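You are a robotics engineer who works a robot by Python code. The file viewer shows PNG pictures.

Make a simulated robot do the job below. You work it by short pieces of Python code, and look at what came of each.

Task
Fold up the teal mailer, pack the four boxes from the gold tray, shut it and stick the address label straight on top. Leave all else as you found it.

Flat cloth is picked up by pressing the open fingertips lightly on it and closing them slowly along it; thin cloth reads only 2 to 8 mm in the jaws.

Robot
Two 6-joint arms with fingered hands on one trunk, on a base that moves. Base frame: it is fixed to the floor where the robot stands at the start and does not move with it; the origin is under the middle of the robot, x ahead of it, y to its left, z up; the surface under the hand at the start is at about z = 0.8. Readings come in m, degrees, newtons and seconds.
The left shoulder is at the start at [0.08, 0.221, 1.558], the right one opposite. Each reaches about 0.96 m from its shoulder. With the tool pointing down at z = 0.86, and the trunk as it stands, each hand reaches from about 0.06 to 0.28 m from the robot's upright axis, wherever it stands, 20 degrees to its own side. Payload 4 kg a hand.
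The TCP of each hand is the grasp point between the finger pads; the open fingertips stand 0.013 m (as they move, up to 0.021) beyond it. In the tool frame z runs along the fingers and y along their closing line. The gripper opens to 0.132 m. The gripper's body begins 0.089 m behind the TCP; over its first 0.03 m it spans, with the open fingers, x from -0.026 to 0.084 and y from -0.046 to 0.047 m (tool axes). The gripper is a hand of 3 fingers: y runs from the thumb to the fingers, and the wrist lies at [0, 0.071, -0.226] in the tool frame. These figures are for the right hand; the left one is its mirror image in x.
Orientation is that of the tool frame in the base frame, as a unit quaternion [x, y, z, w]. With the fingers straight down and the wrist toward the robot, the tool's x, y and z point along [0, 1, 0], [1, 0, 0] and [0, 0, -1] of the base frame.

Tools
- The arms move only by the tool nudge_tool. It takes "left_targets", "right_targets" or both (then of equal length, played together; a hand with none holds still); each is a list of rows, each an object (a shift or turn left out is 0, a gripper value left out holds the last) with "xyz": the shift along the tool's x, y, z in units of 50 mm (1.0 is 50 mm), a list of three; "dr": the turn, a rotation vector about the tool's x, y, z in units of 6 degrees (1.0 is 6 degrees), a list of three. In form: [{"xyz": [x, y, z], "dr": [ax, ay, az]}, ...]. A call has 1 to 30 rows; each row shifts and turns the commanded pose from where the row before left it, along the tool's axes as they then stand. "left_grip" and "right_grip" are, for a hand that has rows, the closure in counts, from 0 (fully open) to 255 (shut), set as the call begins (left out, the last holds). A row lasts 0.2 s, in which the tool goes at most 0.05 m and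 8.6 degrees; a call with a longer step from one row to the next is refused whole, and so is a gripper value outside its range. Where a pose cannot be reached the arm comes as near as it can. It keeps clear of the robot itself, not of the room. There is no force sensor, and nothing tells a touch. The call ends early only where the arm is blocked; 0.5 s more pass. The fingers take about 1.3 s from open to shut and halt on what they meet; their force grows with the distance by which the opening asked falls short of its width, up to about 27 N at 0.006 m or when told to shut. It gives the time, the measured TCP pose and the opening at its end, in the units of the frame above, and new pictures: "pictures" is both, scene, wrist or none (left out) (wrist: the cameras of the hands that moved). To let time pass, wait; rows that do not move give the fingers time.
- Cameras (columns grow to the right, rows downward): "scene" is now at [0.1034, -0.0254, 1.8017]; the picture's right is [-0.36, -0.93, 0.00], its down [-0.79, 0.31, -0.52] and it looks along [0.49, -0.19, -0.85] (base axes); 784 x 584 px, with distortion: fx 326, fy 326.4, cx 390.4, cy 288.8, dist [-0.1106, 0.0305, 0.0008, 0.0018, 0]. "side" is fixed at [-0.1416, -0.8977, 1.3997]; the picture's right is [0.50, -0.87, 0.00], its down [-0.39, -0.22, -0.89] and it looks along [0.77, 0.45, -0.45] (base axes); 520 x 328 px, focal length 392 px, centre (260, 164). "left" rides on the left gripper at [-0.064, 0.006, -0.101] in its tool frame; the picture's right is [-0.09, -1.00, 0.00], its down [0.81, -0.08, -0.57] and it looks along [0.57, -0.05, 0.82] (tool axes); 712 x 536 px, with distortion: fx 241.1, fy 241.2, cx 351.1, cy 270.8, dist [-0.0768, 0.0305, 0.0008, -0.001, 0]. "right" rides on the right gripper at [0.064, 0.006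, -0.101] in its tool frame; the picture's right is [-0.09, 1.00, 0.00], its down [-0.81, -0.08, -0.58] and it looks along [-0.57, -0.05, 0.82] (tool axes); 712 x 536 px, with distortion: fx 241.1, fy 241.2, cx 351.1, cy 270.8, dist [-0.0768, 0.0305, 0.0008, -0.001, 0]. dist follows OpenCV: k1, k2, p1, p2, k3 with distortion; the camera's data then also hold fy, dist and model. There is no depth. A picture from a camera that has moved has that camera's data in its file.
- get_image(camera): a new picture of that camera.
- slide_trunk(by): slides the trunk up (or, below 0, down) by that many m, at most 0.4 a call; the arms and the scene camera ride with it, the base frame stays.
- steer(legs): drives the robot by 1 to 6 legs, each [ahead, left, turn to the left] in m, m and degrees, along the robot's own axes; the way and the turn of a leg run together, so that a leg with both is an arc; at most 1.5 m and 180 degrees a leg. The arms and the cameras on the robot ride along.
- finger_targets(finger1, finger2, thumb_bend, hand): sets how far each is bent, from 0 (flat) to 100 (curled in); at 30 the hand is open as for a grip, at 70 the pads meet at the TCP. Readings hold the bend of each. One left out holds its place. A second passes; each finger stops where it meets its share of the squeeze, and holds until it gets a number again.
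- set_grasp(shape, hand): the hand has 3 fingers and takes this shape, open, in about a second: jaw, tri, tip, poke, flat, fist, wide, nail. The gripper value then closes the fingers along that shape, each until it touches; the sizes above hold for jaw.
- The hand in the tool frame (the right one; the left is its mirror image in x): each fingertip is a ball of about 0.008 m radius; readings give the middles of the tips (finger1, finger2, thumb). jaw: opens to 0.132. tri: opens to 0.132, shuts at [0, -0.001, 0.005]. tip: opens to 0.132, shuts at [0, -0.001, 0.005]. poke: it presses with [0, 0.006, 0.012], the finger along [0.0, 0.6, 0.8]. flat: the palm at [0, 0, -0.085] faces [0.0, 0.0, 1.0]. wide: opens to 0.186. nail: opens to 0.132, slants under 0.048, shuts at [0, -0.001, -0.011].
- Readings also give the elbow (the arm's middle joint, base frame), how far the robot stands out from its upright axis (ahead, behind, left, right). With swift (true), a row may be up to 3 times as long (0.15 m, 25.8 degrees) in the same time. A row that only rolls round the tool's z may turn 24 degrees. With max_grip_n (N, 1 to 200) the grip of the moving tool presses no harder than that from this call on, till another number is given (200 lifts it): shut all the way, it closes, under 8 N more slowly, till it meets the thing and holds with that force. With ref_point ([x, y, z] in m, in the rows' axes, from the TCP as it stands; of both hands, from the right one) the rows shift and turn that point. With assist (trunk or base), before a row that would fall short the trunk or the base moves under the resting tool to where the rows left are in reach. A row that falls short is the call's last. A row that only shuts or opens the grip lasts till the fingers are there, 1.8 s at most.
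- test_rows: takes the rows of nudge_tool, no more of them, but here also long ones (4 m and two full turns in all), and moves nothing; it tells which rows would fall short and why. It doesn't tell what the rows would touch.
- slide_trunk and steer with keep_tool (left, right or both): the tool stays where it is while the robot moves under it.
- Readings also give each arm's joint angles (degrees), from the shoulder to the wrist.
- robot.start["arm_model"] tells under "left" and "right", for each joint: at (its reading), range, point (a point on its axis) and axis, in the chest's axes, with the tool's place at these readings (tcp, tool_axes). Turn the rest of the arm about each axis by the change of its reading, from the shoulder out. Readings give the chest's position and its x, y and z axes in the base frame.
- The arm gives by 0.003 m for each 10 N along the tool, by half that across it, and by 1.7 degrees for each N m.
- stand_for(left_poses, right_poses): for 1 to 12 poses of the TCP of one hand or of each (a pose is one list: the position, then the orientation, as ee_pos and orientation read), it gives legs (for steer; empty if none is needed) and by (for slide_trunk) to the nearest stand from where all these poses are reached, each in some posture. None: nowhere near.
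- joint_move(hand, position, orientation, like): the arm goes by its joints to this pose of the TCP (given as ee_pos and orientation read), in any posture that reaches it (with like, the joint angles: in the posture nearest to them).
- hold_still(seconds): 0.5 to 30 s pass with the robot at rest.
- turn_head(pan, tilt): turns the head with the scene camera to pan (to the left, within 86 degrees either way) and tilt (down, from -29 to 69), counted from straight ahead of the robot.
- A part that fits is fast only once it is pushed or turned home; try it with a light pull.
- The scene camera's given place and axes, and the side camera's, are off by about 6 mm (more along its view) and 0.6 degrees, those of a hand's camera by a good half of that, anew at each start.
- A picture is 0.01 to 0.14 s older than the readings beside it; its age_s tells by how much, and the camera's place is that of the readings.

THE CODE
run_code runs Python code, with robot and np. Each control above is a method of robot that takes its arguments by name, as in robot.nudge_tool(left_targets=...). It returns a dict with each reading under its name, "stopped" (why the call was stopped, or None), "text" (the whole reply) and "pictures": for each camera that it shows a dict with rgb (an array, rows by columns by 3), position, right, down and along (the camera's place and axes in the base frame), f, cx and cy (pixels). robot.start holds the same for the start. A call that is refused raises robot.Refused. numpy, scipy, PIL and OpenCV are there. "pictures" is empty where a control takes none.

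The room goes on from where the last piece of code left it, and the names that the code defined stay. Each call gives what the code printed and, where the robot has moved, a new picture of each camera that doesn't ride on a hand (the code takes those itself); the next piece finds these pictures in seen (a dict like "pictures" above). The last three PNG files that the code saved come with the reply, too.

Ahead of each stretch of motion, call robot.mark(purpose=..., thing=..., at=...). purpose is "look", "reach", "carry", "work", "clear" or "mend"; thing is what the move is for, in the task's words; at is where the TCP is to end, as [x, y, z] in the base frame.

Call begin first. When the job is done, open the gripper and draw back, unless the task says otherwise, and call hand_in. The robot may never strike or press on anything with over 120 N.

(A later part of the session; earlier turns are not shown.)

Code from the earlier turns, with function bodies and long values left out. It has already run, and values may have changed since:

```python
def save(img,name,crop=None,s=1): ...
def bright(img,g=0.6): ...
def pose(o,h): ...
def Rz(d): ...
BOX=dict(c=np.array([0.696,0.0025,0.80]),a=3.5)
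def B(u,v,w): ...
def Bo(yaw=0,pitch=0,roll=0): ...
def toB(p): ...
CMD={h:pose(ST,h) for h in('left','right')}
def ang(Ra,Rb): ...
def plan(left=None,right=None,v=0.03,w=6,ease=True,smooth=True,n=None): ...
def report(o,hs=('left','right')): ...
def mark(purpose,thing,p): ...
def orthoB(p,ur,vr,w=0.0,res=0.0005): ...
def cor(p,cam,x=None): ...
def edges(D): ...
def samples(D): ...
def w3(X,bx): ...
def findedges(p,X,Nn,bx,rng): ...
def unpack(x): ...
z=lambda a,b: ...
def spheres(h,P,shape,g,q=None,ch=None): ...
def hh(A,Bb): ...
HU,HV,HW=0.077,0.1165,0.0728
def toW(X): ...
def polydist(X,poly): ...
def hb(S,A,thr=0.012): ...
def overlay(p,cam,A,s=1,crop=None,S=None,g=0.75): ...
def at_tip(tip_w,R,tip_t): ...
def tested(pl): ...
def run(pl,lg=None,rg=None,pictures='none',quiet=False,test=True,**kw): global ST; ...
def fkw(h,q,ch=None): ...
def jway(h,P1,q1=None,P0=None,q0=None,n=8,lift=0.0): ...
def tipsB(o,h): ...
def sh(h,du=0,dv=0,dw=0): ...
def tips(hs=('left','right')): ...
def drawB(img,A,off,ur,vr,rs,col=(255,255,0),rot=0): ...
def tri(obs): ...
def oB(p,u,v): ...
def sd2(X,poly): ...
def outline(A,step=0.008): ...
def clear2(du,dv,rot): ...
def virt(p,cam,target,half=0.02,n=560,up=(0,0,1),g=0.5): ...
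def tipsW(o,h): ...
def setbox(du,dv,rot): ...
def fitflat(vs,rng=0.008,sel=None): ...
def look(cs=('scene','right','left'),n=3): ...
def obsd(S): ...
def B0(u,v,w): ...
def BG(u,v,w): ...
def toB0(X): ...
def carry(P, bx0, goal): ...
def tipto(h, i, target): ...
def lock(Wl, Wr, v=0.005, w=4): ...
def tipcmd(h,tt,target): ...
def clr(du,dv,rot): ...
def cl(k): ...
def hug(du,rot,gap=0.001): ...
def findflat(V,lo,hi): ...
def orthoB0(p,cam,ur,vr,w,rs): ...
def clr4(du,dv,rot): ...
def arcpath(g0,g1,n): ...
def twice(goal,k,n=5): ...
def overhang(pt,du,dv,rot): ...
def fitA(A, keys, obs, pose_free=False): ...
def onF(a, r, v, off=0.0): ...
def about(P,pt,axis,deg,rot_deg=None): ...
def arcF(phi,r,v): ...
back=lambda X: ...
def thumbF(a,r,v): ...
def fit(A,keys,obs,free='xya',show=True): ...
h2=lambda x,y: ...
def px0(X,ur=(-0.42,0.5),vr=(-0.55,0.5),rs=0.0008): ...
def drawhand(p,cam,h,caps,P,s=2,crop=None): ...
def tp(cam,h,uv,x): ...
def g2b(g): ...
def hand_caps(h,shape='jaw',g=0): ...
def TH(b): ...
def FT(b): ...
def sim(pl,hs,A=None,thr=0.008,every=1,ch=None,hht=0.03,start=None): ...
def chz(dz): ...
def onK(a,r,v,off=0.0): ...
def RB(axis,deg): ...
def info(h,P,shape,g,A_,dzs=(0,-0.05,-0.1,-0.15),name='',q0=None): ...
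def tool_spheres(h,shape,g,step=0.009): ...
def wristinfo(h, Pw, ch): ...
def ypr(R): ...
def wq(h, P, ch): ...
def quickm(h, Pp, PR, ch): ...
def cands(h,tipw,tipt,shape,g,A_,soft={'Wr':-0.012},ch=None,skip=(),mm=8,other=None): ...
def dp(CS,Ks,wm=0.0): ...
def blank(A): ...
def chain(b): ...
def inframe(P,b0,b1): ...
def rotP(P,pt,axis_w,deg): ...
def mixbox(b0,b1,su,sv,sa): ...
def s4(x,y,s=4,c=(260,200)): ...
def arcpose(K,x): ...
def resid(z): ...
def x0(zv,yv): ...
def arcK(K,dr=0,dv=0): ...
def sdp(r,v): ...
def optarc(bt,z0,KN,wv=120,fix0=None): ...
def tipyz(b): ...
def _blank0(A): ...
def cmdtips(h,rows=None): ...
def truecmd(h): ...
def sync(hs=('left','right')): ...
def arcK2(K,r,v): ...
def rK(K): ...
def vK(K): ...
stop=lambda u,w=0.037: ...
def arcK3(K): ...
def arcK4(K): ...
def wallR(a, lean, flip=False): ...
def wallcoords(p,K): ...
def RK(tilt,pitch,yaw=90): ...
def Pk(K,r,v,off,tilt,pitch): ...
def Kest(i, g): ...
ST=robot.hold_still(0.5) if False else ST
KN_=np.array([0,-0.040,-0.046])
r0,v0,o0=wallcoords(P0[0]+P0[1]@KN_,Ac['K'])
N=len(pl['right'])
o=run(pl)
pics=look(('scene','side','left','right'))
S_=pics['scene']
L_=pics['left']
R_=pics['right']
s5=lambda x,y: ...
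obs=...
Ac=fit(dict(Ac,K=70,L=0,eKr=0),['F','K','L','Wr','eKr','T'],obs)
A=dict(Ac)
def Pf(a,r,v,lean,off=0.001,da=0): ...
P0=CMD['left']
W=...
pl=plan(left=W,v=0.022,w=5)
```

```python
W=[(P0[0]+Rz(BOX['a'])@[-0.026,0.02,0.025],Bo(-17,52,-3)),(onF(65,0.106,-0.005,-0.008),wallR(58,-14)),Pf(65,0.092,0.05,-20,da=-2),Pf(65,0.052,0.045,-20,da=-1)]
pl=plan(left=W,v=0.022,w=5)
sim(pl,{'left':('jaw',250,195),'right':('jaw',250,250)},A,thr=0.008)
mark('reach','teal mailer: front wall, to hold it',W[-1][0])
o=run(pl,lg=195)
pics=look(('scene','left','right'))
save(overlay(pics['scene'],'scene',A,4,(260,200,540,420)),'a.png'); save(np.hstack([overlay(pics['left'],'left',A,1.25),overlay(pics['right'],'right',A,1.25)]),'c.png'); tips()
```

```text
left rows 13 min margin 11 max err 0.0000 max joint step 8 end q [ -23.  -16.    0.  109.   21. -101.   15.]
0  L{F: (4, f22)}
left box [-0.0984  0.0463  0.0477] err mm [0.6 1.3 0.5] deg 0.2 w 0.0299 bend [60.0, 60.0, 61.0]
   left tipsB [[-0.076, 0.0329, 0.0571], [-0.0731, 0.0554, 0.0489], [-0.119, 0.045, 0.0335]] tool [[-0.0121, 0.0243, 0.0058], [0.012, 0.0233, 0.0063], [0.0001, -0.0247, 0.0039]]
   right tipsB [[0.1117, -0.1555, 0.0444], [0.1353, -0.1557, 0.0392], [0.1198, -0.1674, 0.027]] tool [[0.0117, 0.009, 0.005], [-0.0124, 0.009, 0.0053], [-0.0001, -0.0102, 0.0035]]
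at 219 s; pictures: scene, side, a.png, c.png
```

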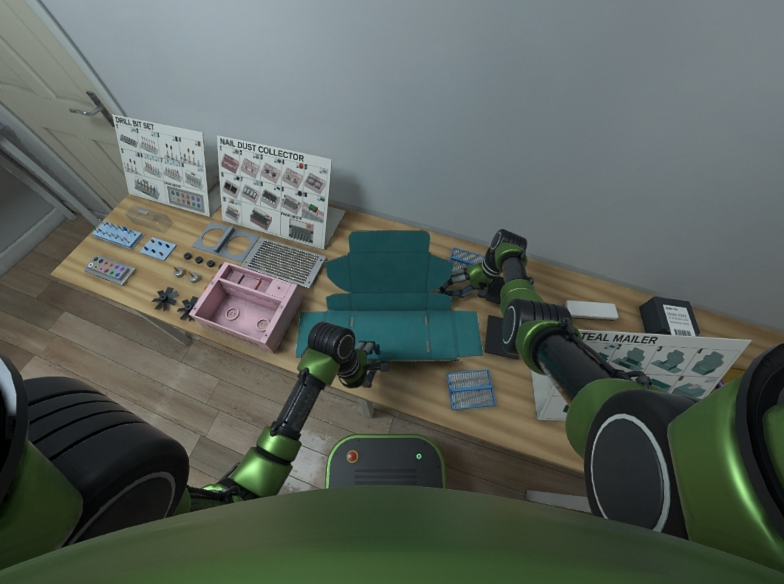

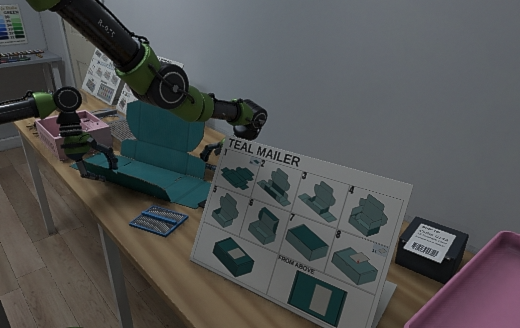

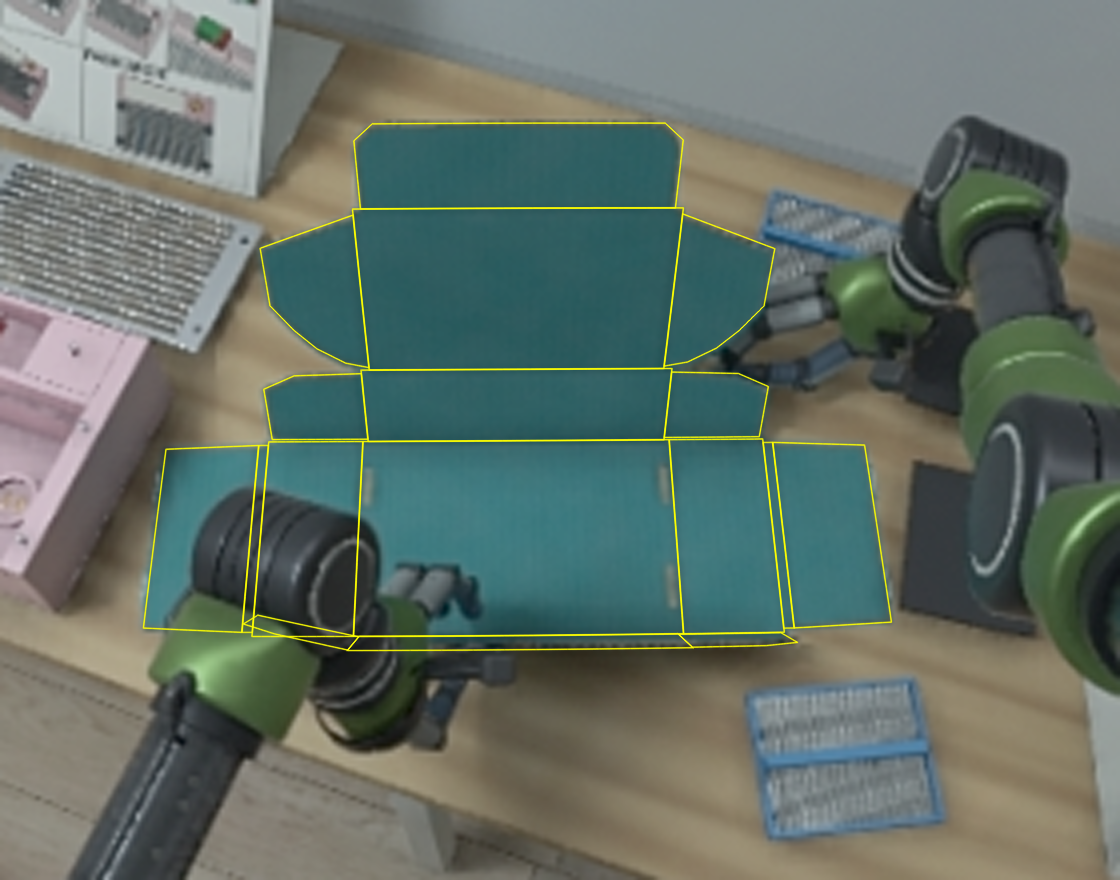

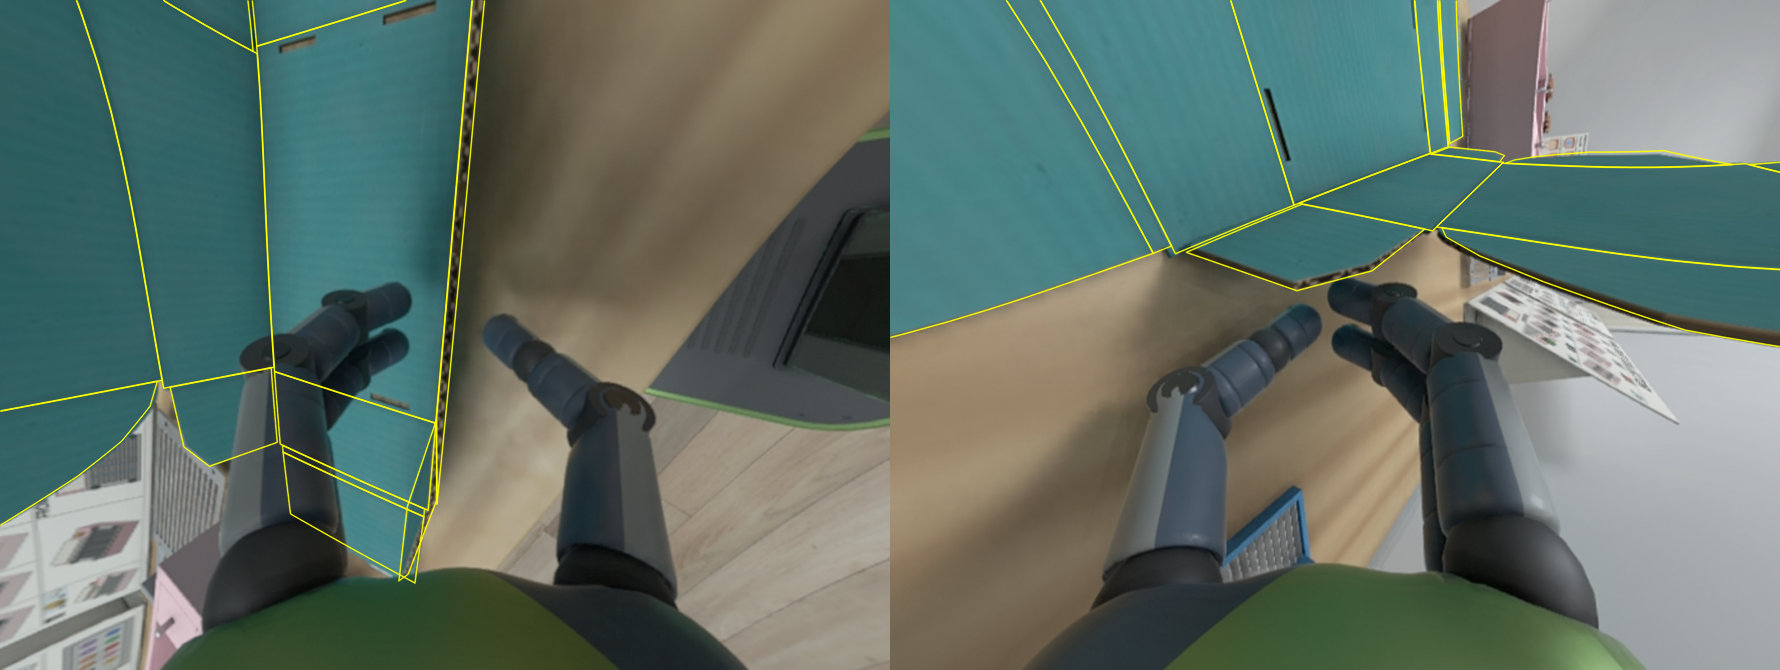

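```python
def earframe(wall,side,a,e):
    sg=1 if wall=='K' else -1; s=-1 if side=='r' else 1; a=np.radians(a); e=np.radians(e)
    t=np.array([sg*np.cos(a),0,np.sin(a)]); n=np.array([-sg*np.sin(a),0,np.cos(a)]); o=np.array([0,s,0.])
    return np.array([sg*HU,s*0.1135,0])-0.001*n, np.cos(e)*o+np.sin(e)*n, t, -np.cos(e)*n+np.sin(e)*o
def earpose(h,wall,side,a,e,R,s=0.045,r=0.035,gap=0.0,g=(69.5,69.5)):
    # TCP so that the hand just touches the ear's outer face, with the touching tip near lever s, height r
    O,d,t,m=earframe(wall,side,a,e); Rb=Rz(-BOX['a'])@R
    S,rad,nm=tool_spheres(h,'jaw',g); X=S@Rb.T
    T=np.array([[0.012,0.009,0.005],[-0.012,0.009,0.005],[0,-0.010,0.004]])@Rb.T
    wgt=np.exp(-(T@m)/0.006); c=wgt@T/wgt.sum()
    p=O+d*(s-c@d)+t*(r-c@t); Y=X+p-O
    ins=(Y@d<0.0735+0.003)&(Y@d>0)&(Y@t<0.068+0.003)
    k=np.argmin(np.where(ins,Y@m-rad,9)); p=p+m*(0.001+gap-(Y[k]@m-rad[k]))
    return (B(*p),R),nm[k]
def Kdef(e,K0=71.3,s=0.045,r=0.035):
    M=0.09*np.radians(min(e,16)+0.373*max(e-16,0)); return K0+np.degrees(M/s*r*np.cos(np.radians(e))/0.37)
def earsweep(es):
    W=[]
    for e in es:
        R=RK(np.interp(e,[0,60,140],[-12,-10,-14]),np.interp(e,[0,90,140],[57,55,52]),np.interp(e,[0,90,150],[90,90,80]))
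        P,nm=earpose('right','K','r',Kdef(e),e,R,r=np.interp(e,[0,60,140],[0.046,0.038,0.034])); W.append(P)
        S=spheres('right',P,'jaw',250); print(e,round(Kdef(e)),nm,toB(P[0]).round(3),hb(S,dict(A,K=Kdef(e),eKr=e),0.008),obsd(S),hh(S,spheres('left',CMD['left'],'jaw',255))[0])
    return W
W=earsweep([5,20,40,60,80,100,120,135,150])
```

```text
5 72 f12 [ 0.109 -0.168  0.035] {'eKr': (0, 'f11')} {} 0.2528
20 74 f11 [ 0.095 -0.168  0.037] {'eKr': (2, 'f11')} {} 0.2435
40 75 f12 [ 0.078 -0.163  0.039] {'eKr': (2, 'f12')} {} 0.2285
60 74 f12 [ 0.064 -0.154  0.04 ] {'eKr': (1, 'f12')} {} 0.2124
80 73 f12 [ 0.052 -0.141  0.043] {'eKr': (1, 'f12')} {} 0.1941
100 70 f22 [ 0.043 -0.125  0.047] {'eKr': (1, 'f22')} {} 0.1764
120 66 f22 [ 0.042 -0.109  0.048] {'eKr': (0, 'f22')} {} 0.1636
135 63 f22 [ 0.047 -0.097  0.048] {'eKr': (0, 'f22')} {} 0.1582
150 60 f22 [ 0.055 -0.087  0.045] {'eKr': (0, 'f22')} {} 0.1574
at 219 s; pictures: none, as the robot has not moved
```

```python
mark('work','teal mailer: hold the front wall',CMD['left'][0])
run({'left':[CMD['left']]},lg=255)
run(plan(left=[Pf(65,0.049,0.045,-20,da=-1)],n=2)); tips(('left',))
pl=plan(right=W[:7]+[earsweep([130])[0]],v=0.009,w=4)
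mark('work','teal mailer: fold the rear right ear in',pl['right'][-1][0])
o=run(pl); report(o)
def shots(A,crop=(260,200,540,420),g=0.7,s=1.25):
    global pics,S_,L_,R_
    pics=look(('scene','left','right')); S_=pics['scene']; L_=pics['left']; R_=pics['right']
    save(overlay(S_,'scene',A,4,crop),'a.png'); save(overlay(L_,'left',A,2,g=g),'b.png'); save(overlay(R_,'right',A,2,g=g),'c.png')
shots(dict(A,K=64,eKr=130))
```

```text
left box [-0.0984  0.0463  0.0476] err mm [0.6 1.3 0.4] deg 0.1 w 0.0003 bend [70.0, 71.0, 72.0]
left box [-0.0984  0.0452  0.044 ] err mm [-0.7  0.2 -0.5] deg 0.1 w 0.0004 bend [70.0, 71.0, 72.0]
   left tipsB [[-0.092, 0.0328, 0.0465], [-0.0886, 0.0546, 0.0392], [-0.1022, 0.0444, 0.0385]] tool [[-0.0114, 0.0069, 0.0047], [0.0118, 0.0067, 0.0048], [0.0004, -0.0058, 0.0033]]
130 64 f22 [ 0.045 -0.101  0.048] {'eKr': (0, 'f22')} {} 0.1583
right box [ 0.0434 -0.1007  0.0488] err mm [-1.8 -0.   0.7] deg 0.1 w 0.0021 bend [69.0, 69.0, 69.0]
left box [-0.0987  0.0454  0.0458] err mm [-1.   0.4  1.3] deg 0.4 w 0.0016 bend [70.0, 70.0, 73.0]
right box [ 0.0434 -0.1007  0.0488] err mm [-1.8 -0.   0.7] deg 0.1 w 0.0021 bend [69.0, 69.0, 69.0]
at 225 s; pictures: scene, side, a.png, b.png, c.png
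```

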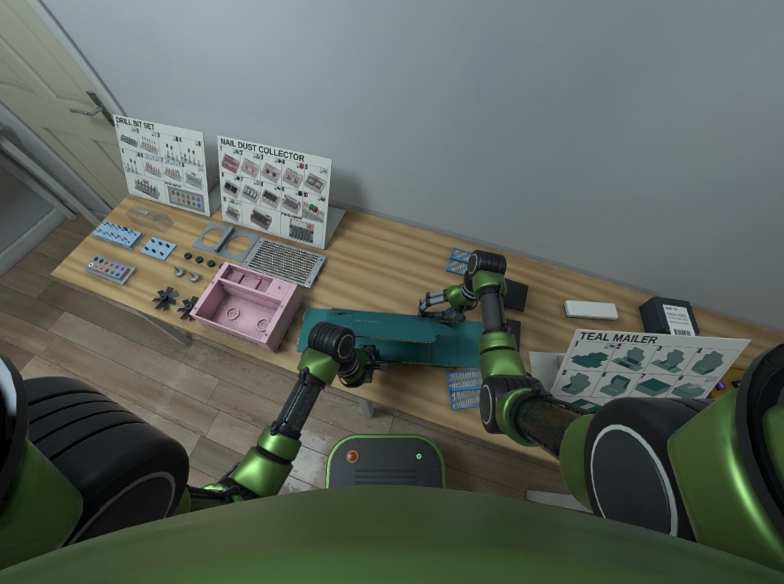

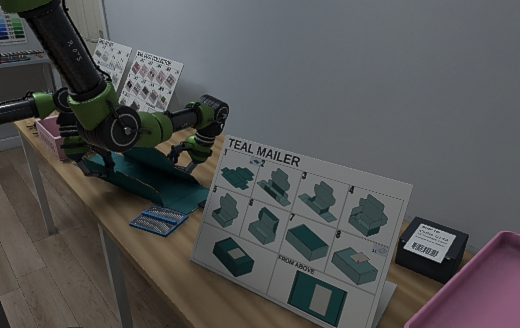

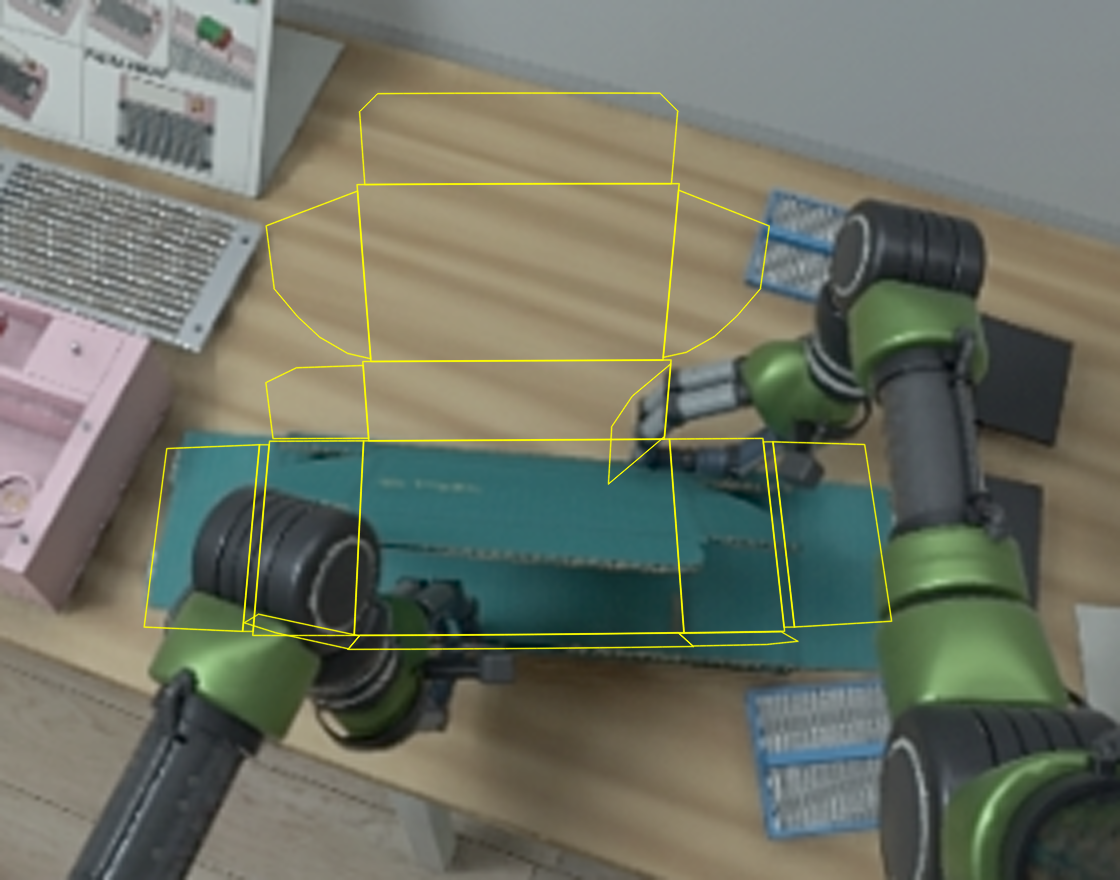

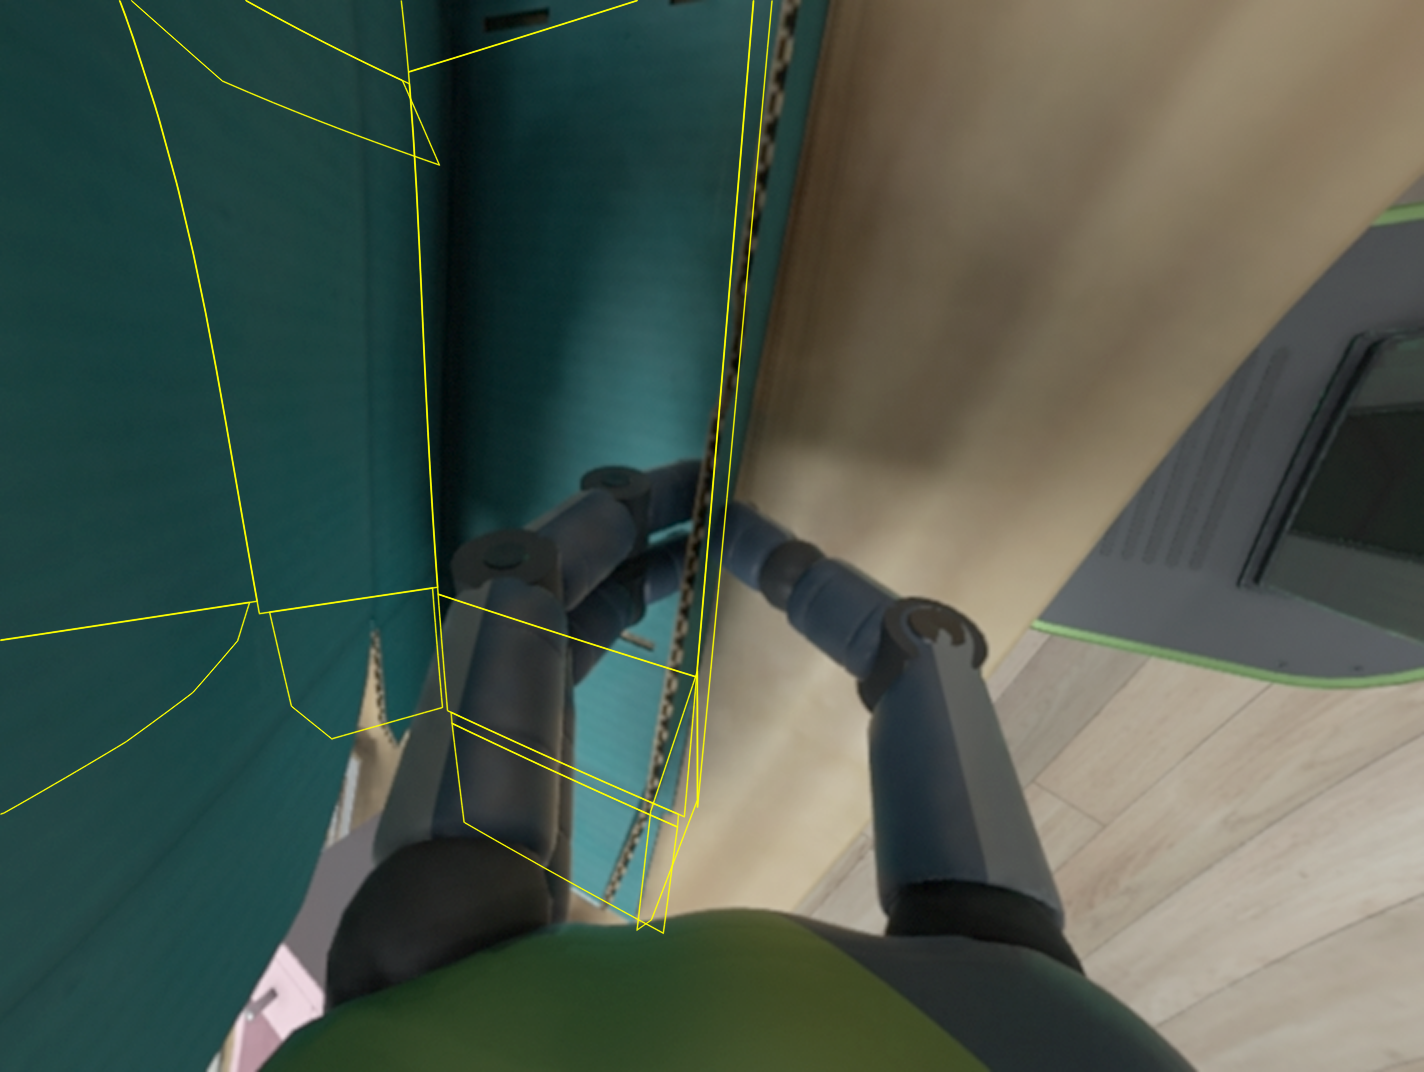

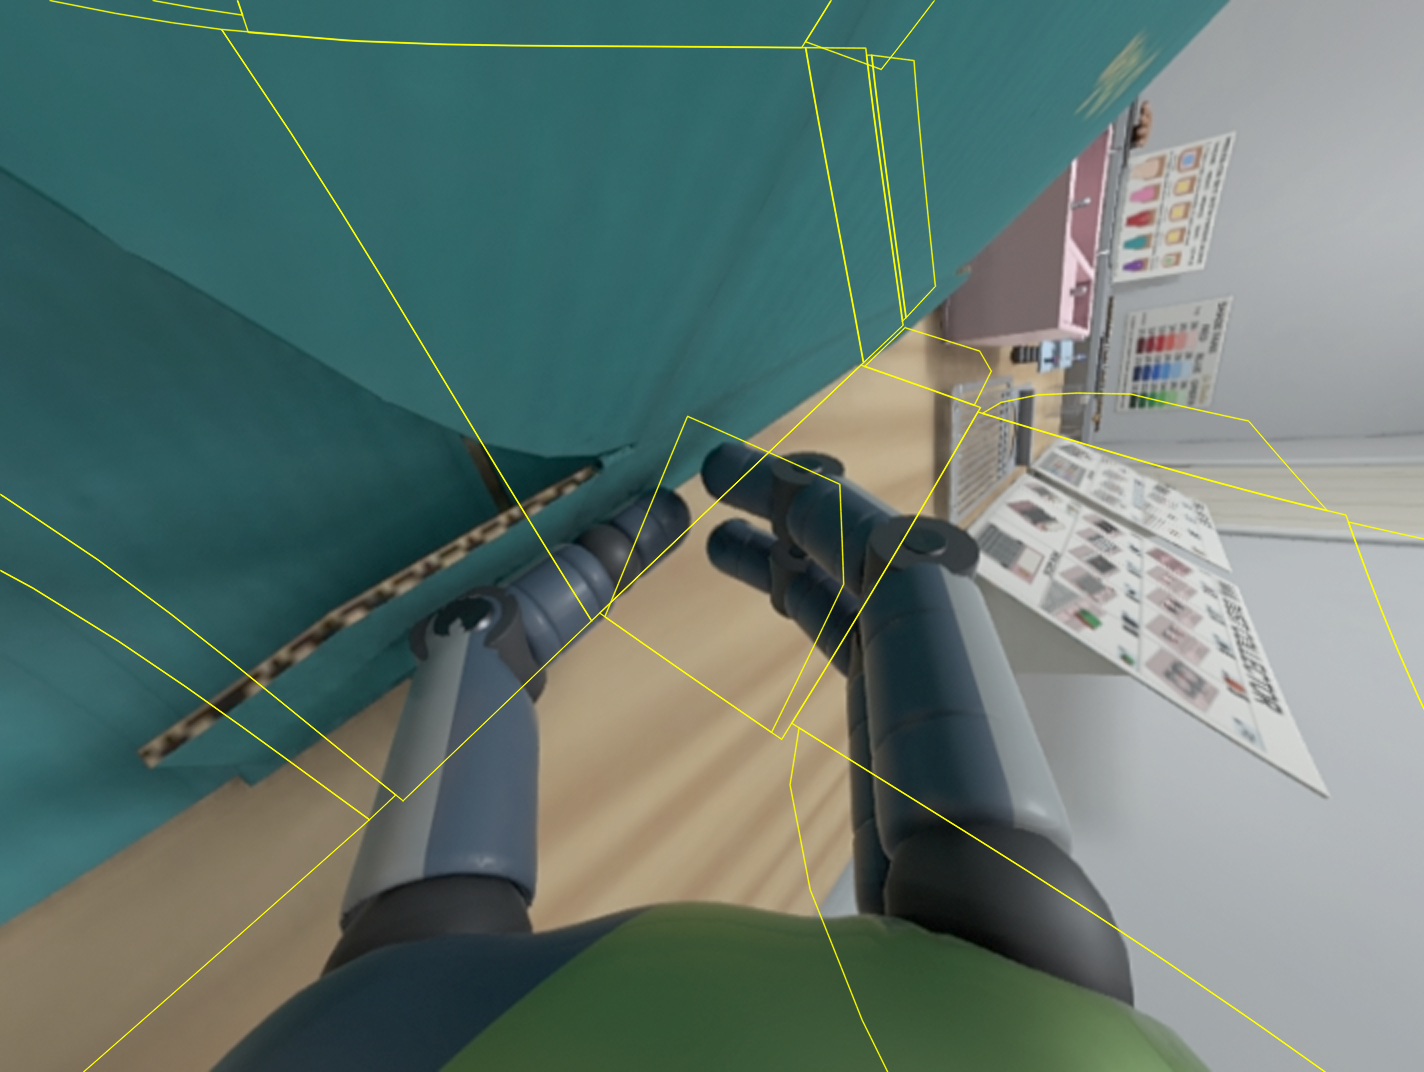

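```python
obs=[('scene',S_,('Il',2),s4(184,433)),('scene',S_,('Il',1),s4(153,607)),('scene',S_,('Ir',0,1),s4(860,669)),('scene',S_,('Ir',2,3),s4(850,484)),
     ('right',R_,('eKr',2),h2(148,757)),('right',R_,('Sr',2),h2(250,784)),('right',R_,('Wr',0),h2(630,446)),('right',R_,('eKr',4),h2(600,463)),
     ('scene',S_,('T',2,3),s4(600,563)),('left',L_,('eKl',4),h2(374,632)),('left',L_,('F',1,2),h2(790,0)),('left',L_,('F',1,2),h2(690,580)),('left',L_,('F',3,0),h2(829,0)),('left',L_,('F',3,0),h2(750,420))]
Ac=fit(dict(A,K=125,eKr=10),['F','K','L','eKr'],obs)
save(overlay(S_,'scene',Ac,4,(260,200,540,420)),'a.png'); save(np.hstack([overlay(L_,'left',dict(Ac,feat=1),1.25),overlay(R_,'right',dict(Ac,feat=1),1.25)]),'c.png')
print(hb(spheres('right',pose(ST,'right'),'jaw',(69,69)),Ac,0.02),hb(spheres('left',pose(ST,'left'),'jaw',(70,72)),Ac,0.02)); tips()
```

```text
{'F': 75.9, 'K': 124.0, 'L': 3.4, 'eKr': 0.9} box [-0.0729 -0.0106  0.    ] -8.6 res [ 0.6 -0.1 -1.7  0.3 -0.8  0.6 -1.2  0.9  4.4 -5.1  1.1 -3.4  0.   2.9
 -0.   1.3 -2.3  0.2 -0.2  0.3  0.8]
{'K': (1, 'th1'), 'L': (12, 'f12'), 'eKr': (-1, 'th1'), 'Wr': (17, 'cam')} {'F': (-1, 'f22'), 'T': (-5, 'wrist')}
   left tipsB [[-0.0819, 0.0299, 0.0494], [-0.0803, 0.0529, 0.0411], [-0.0947, 0.0413, 0.0415]] tool [[-0.0125, 0.0081, 0.0043], [0.012, 0.0079, 0.0053], [0.0, -0.0058, 0.002]]
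   right tipsB [[0.0548, -0.0779, 0.0559], [0.0785, -0.0795, 0.0495], [0.0631, -0.0926, 0.0389]] tool [[0.0122, 0.0103, 0.0056], [-0.0124, 0.009, 0.0053], [-0.0001, -0.0102, 0.0035]]
at 225 s; pictures: a.png, c.png
```

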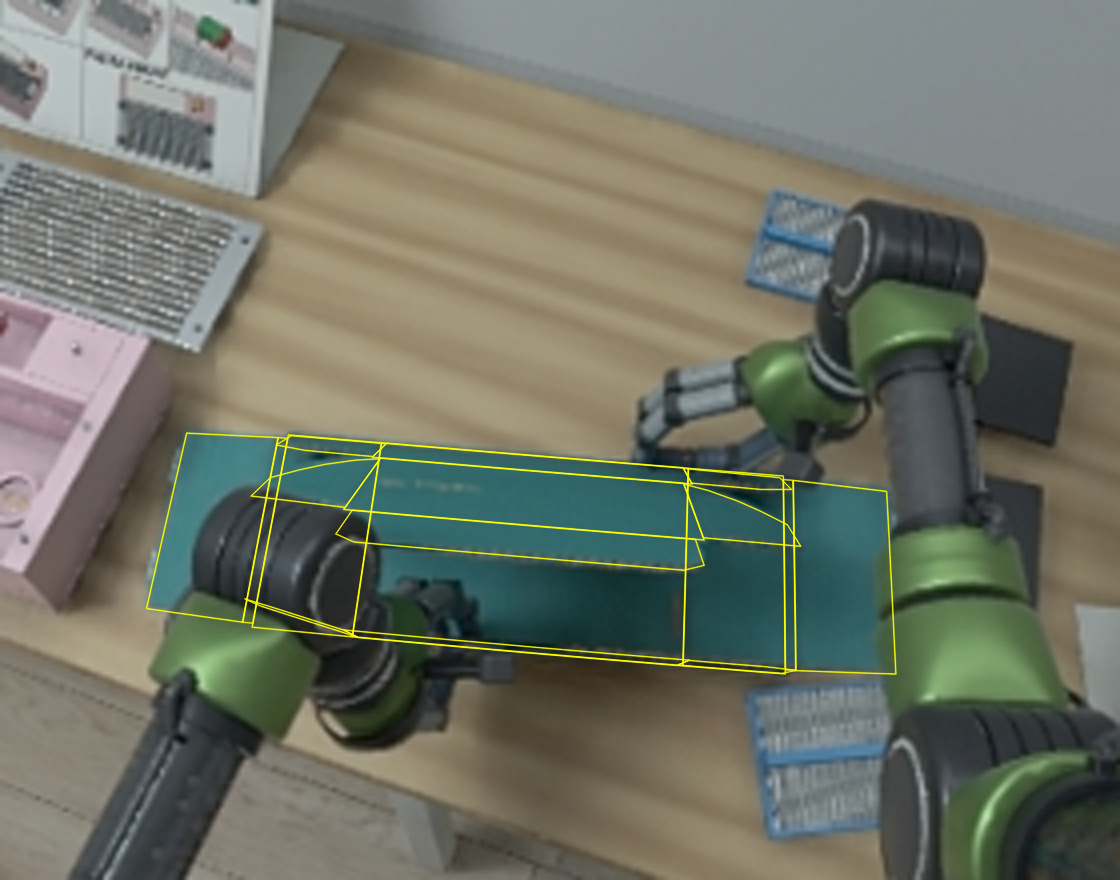

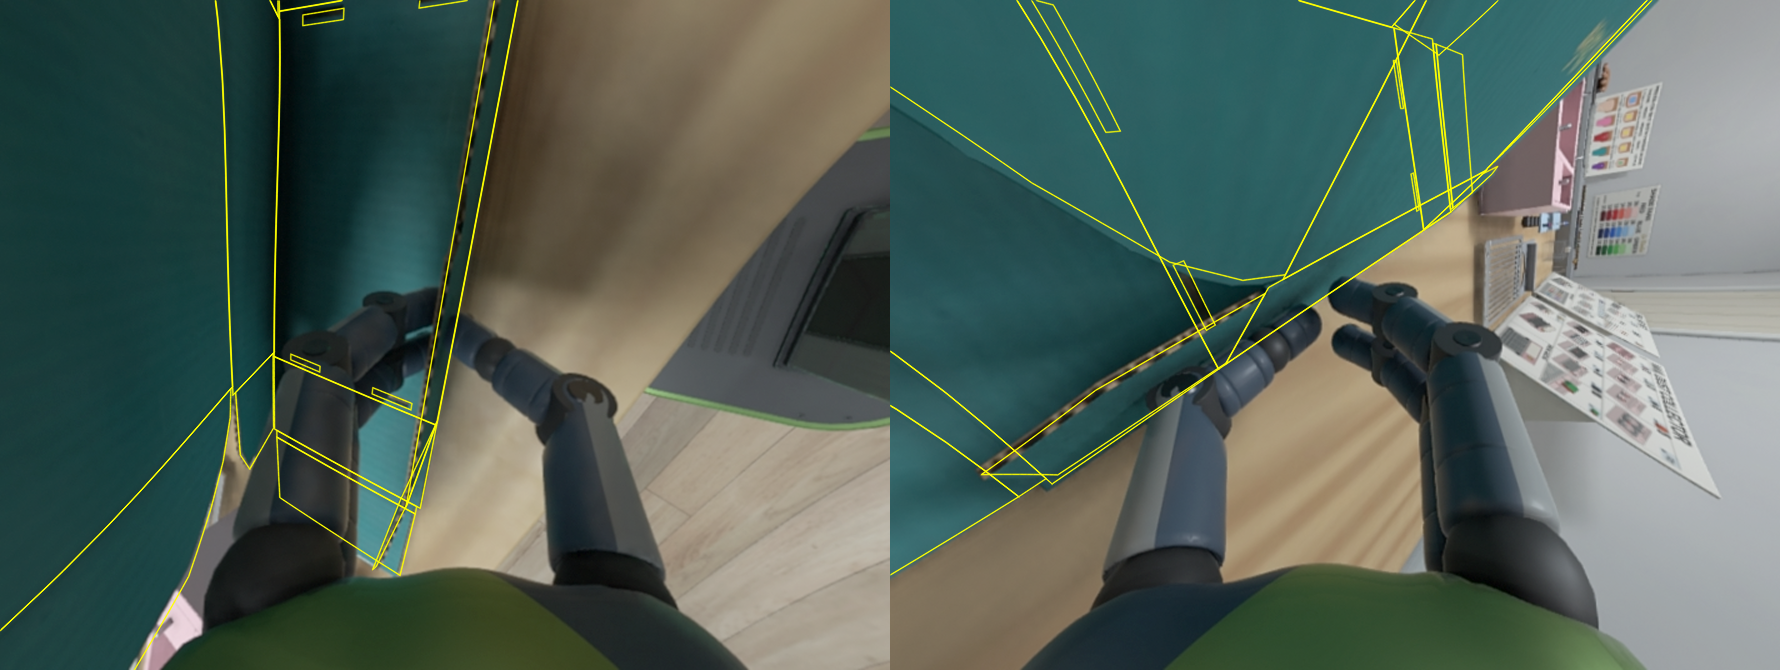

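```python
KN2_=np.array([0,-0.026,-0.016]); P0=CMD['right']; r0,v0,o0=wallcoords(P0[0]+P0[1]@KN2_,Ac['K']); print(r0,v0,o0,ypr(P0[1]))
W=[at_tip(onK(K,r0+dr,v0+dv,o0+do),RK(t,p,y),KN2_) for K,dr,dv,do,t,p,y in ((112,0.001,-0.002,0,-13,54,90),(100,0.002,-0.008,-0.001,-12,55,90))]
print([np.round(wallcoords(P[0],K),3) for P,K in zip(W,(112,100))])
W+=[Pk(86,0.052,-0.122,-0.022,-11,56),Pk(74,0.052,-0.16,-0.025,-8,57),Pk(72,0.062,-0.215,-0.024,-2,58)]
pl=plan(right=W,v=0.012,w=5); N=len(pl['right'])
for i in range(0,N,2): print(i,Kest(i,(69,69)),toB(pl['right'][i][0]).round(3))
sim(pl,{'left':('jaw',255,255),'right':('jaw',250,250)},None,every=3)
mark('mend','teal mailer: let the back wall return',W[-1][0])
o=run(pl); report(o)
shots(None,(260,140,540,420)); tips()
```

```text
0.03879815425683975 -0.11752435978867919 -0.00979950407263001 ('z', [-0.13, 0.78, -0.61], 'y', [0.19, 0.63, 0.76])
[array([ 0.049, -0.091, -0.016]), array([ 0.052, -0.098, -0.015])]
0 (np.float64(115.0), 'eKr', 'th1', 0.03) [ 0.073 -0.09   0.052]
2 (np.float64(107.0), 'Wr', 'cam', 0.031) [ 0.087 -0.1    0.054]
4 (np.float64(86.0), 'K', 'f12', 0.028) [ 0.1   -0.116  0.051]
6 (np.float64(77.0), 'Wr', 'f10', 0.023) [ 0.11  -0.137  0.047]
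8 (np.float64(71.0), 'eKr', 'f12', 0.019) [ 0.116 -0.159  0.043]
10 (np.float64(69.0), 'eKr', 'f12', 0.02) [ 0.118 -0.181  0.044]
12 (np.float64(64.0), 'eKr', 'f12', 0.023) [ 0.119 -0.2    0.047]
14 None [ 0.12  -0.215  0.051]
right rows 15 min margin 17 max err 0.0002 max joint step 3 end q [  20.   21.    0.   61.   17.  -88. -107.]
right box [ 0.1181 -0.2135  0.0523] err mm [-1.8  1.5  1. ] deg 0.2 w 0.0028 bend [70.0, 69.0, 69.0]
left box [-0.0886  0.0412  0.0461] err mm [ 0.8 -0.9  1.6] deg 0.3 w 0.0016 bend [70.0, 70.0, 73.0]
right box [ 0.1181 -0.2135  0.0523] err mm [-1.8  1.5  1. ] deg 0.2 w 0.0028 bend [70.0, 69.0, 69.0]
   left tipsB [[-0.0811, 0.0284, 0.0483], [-0.0785, 0.0518, 0.0414], [-0.0929, 0.0402, 0.0418]] tool [[-0.0125, 0.0066, 0.0052], [0.012, 0.0079, 0.0053], [0.0, -0.0058, 0.002]]
   right tipsB [[0.1066, -0.2056, 0.0579], [0.1307, -0.2042, 0.0567], [0.1176, -0.2159, 0.0404]] tool [[0.0117, 0.0087, 0.004], [-0.0124, 0.009, 0.0053], [0.0001, -0.0113, 0.0043]]
at 228 s; pictures: scene, side, a.png, b.png, c.png
```

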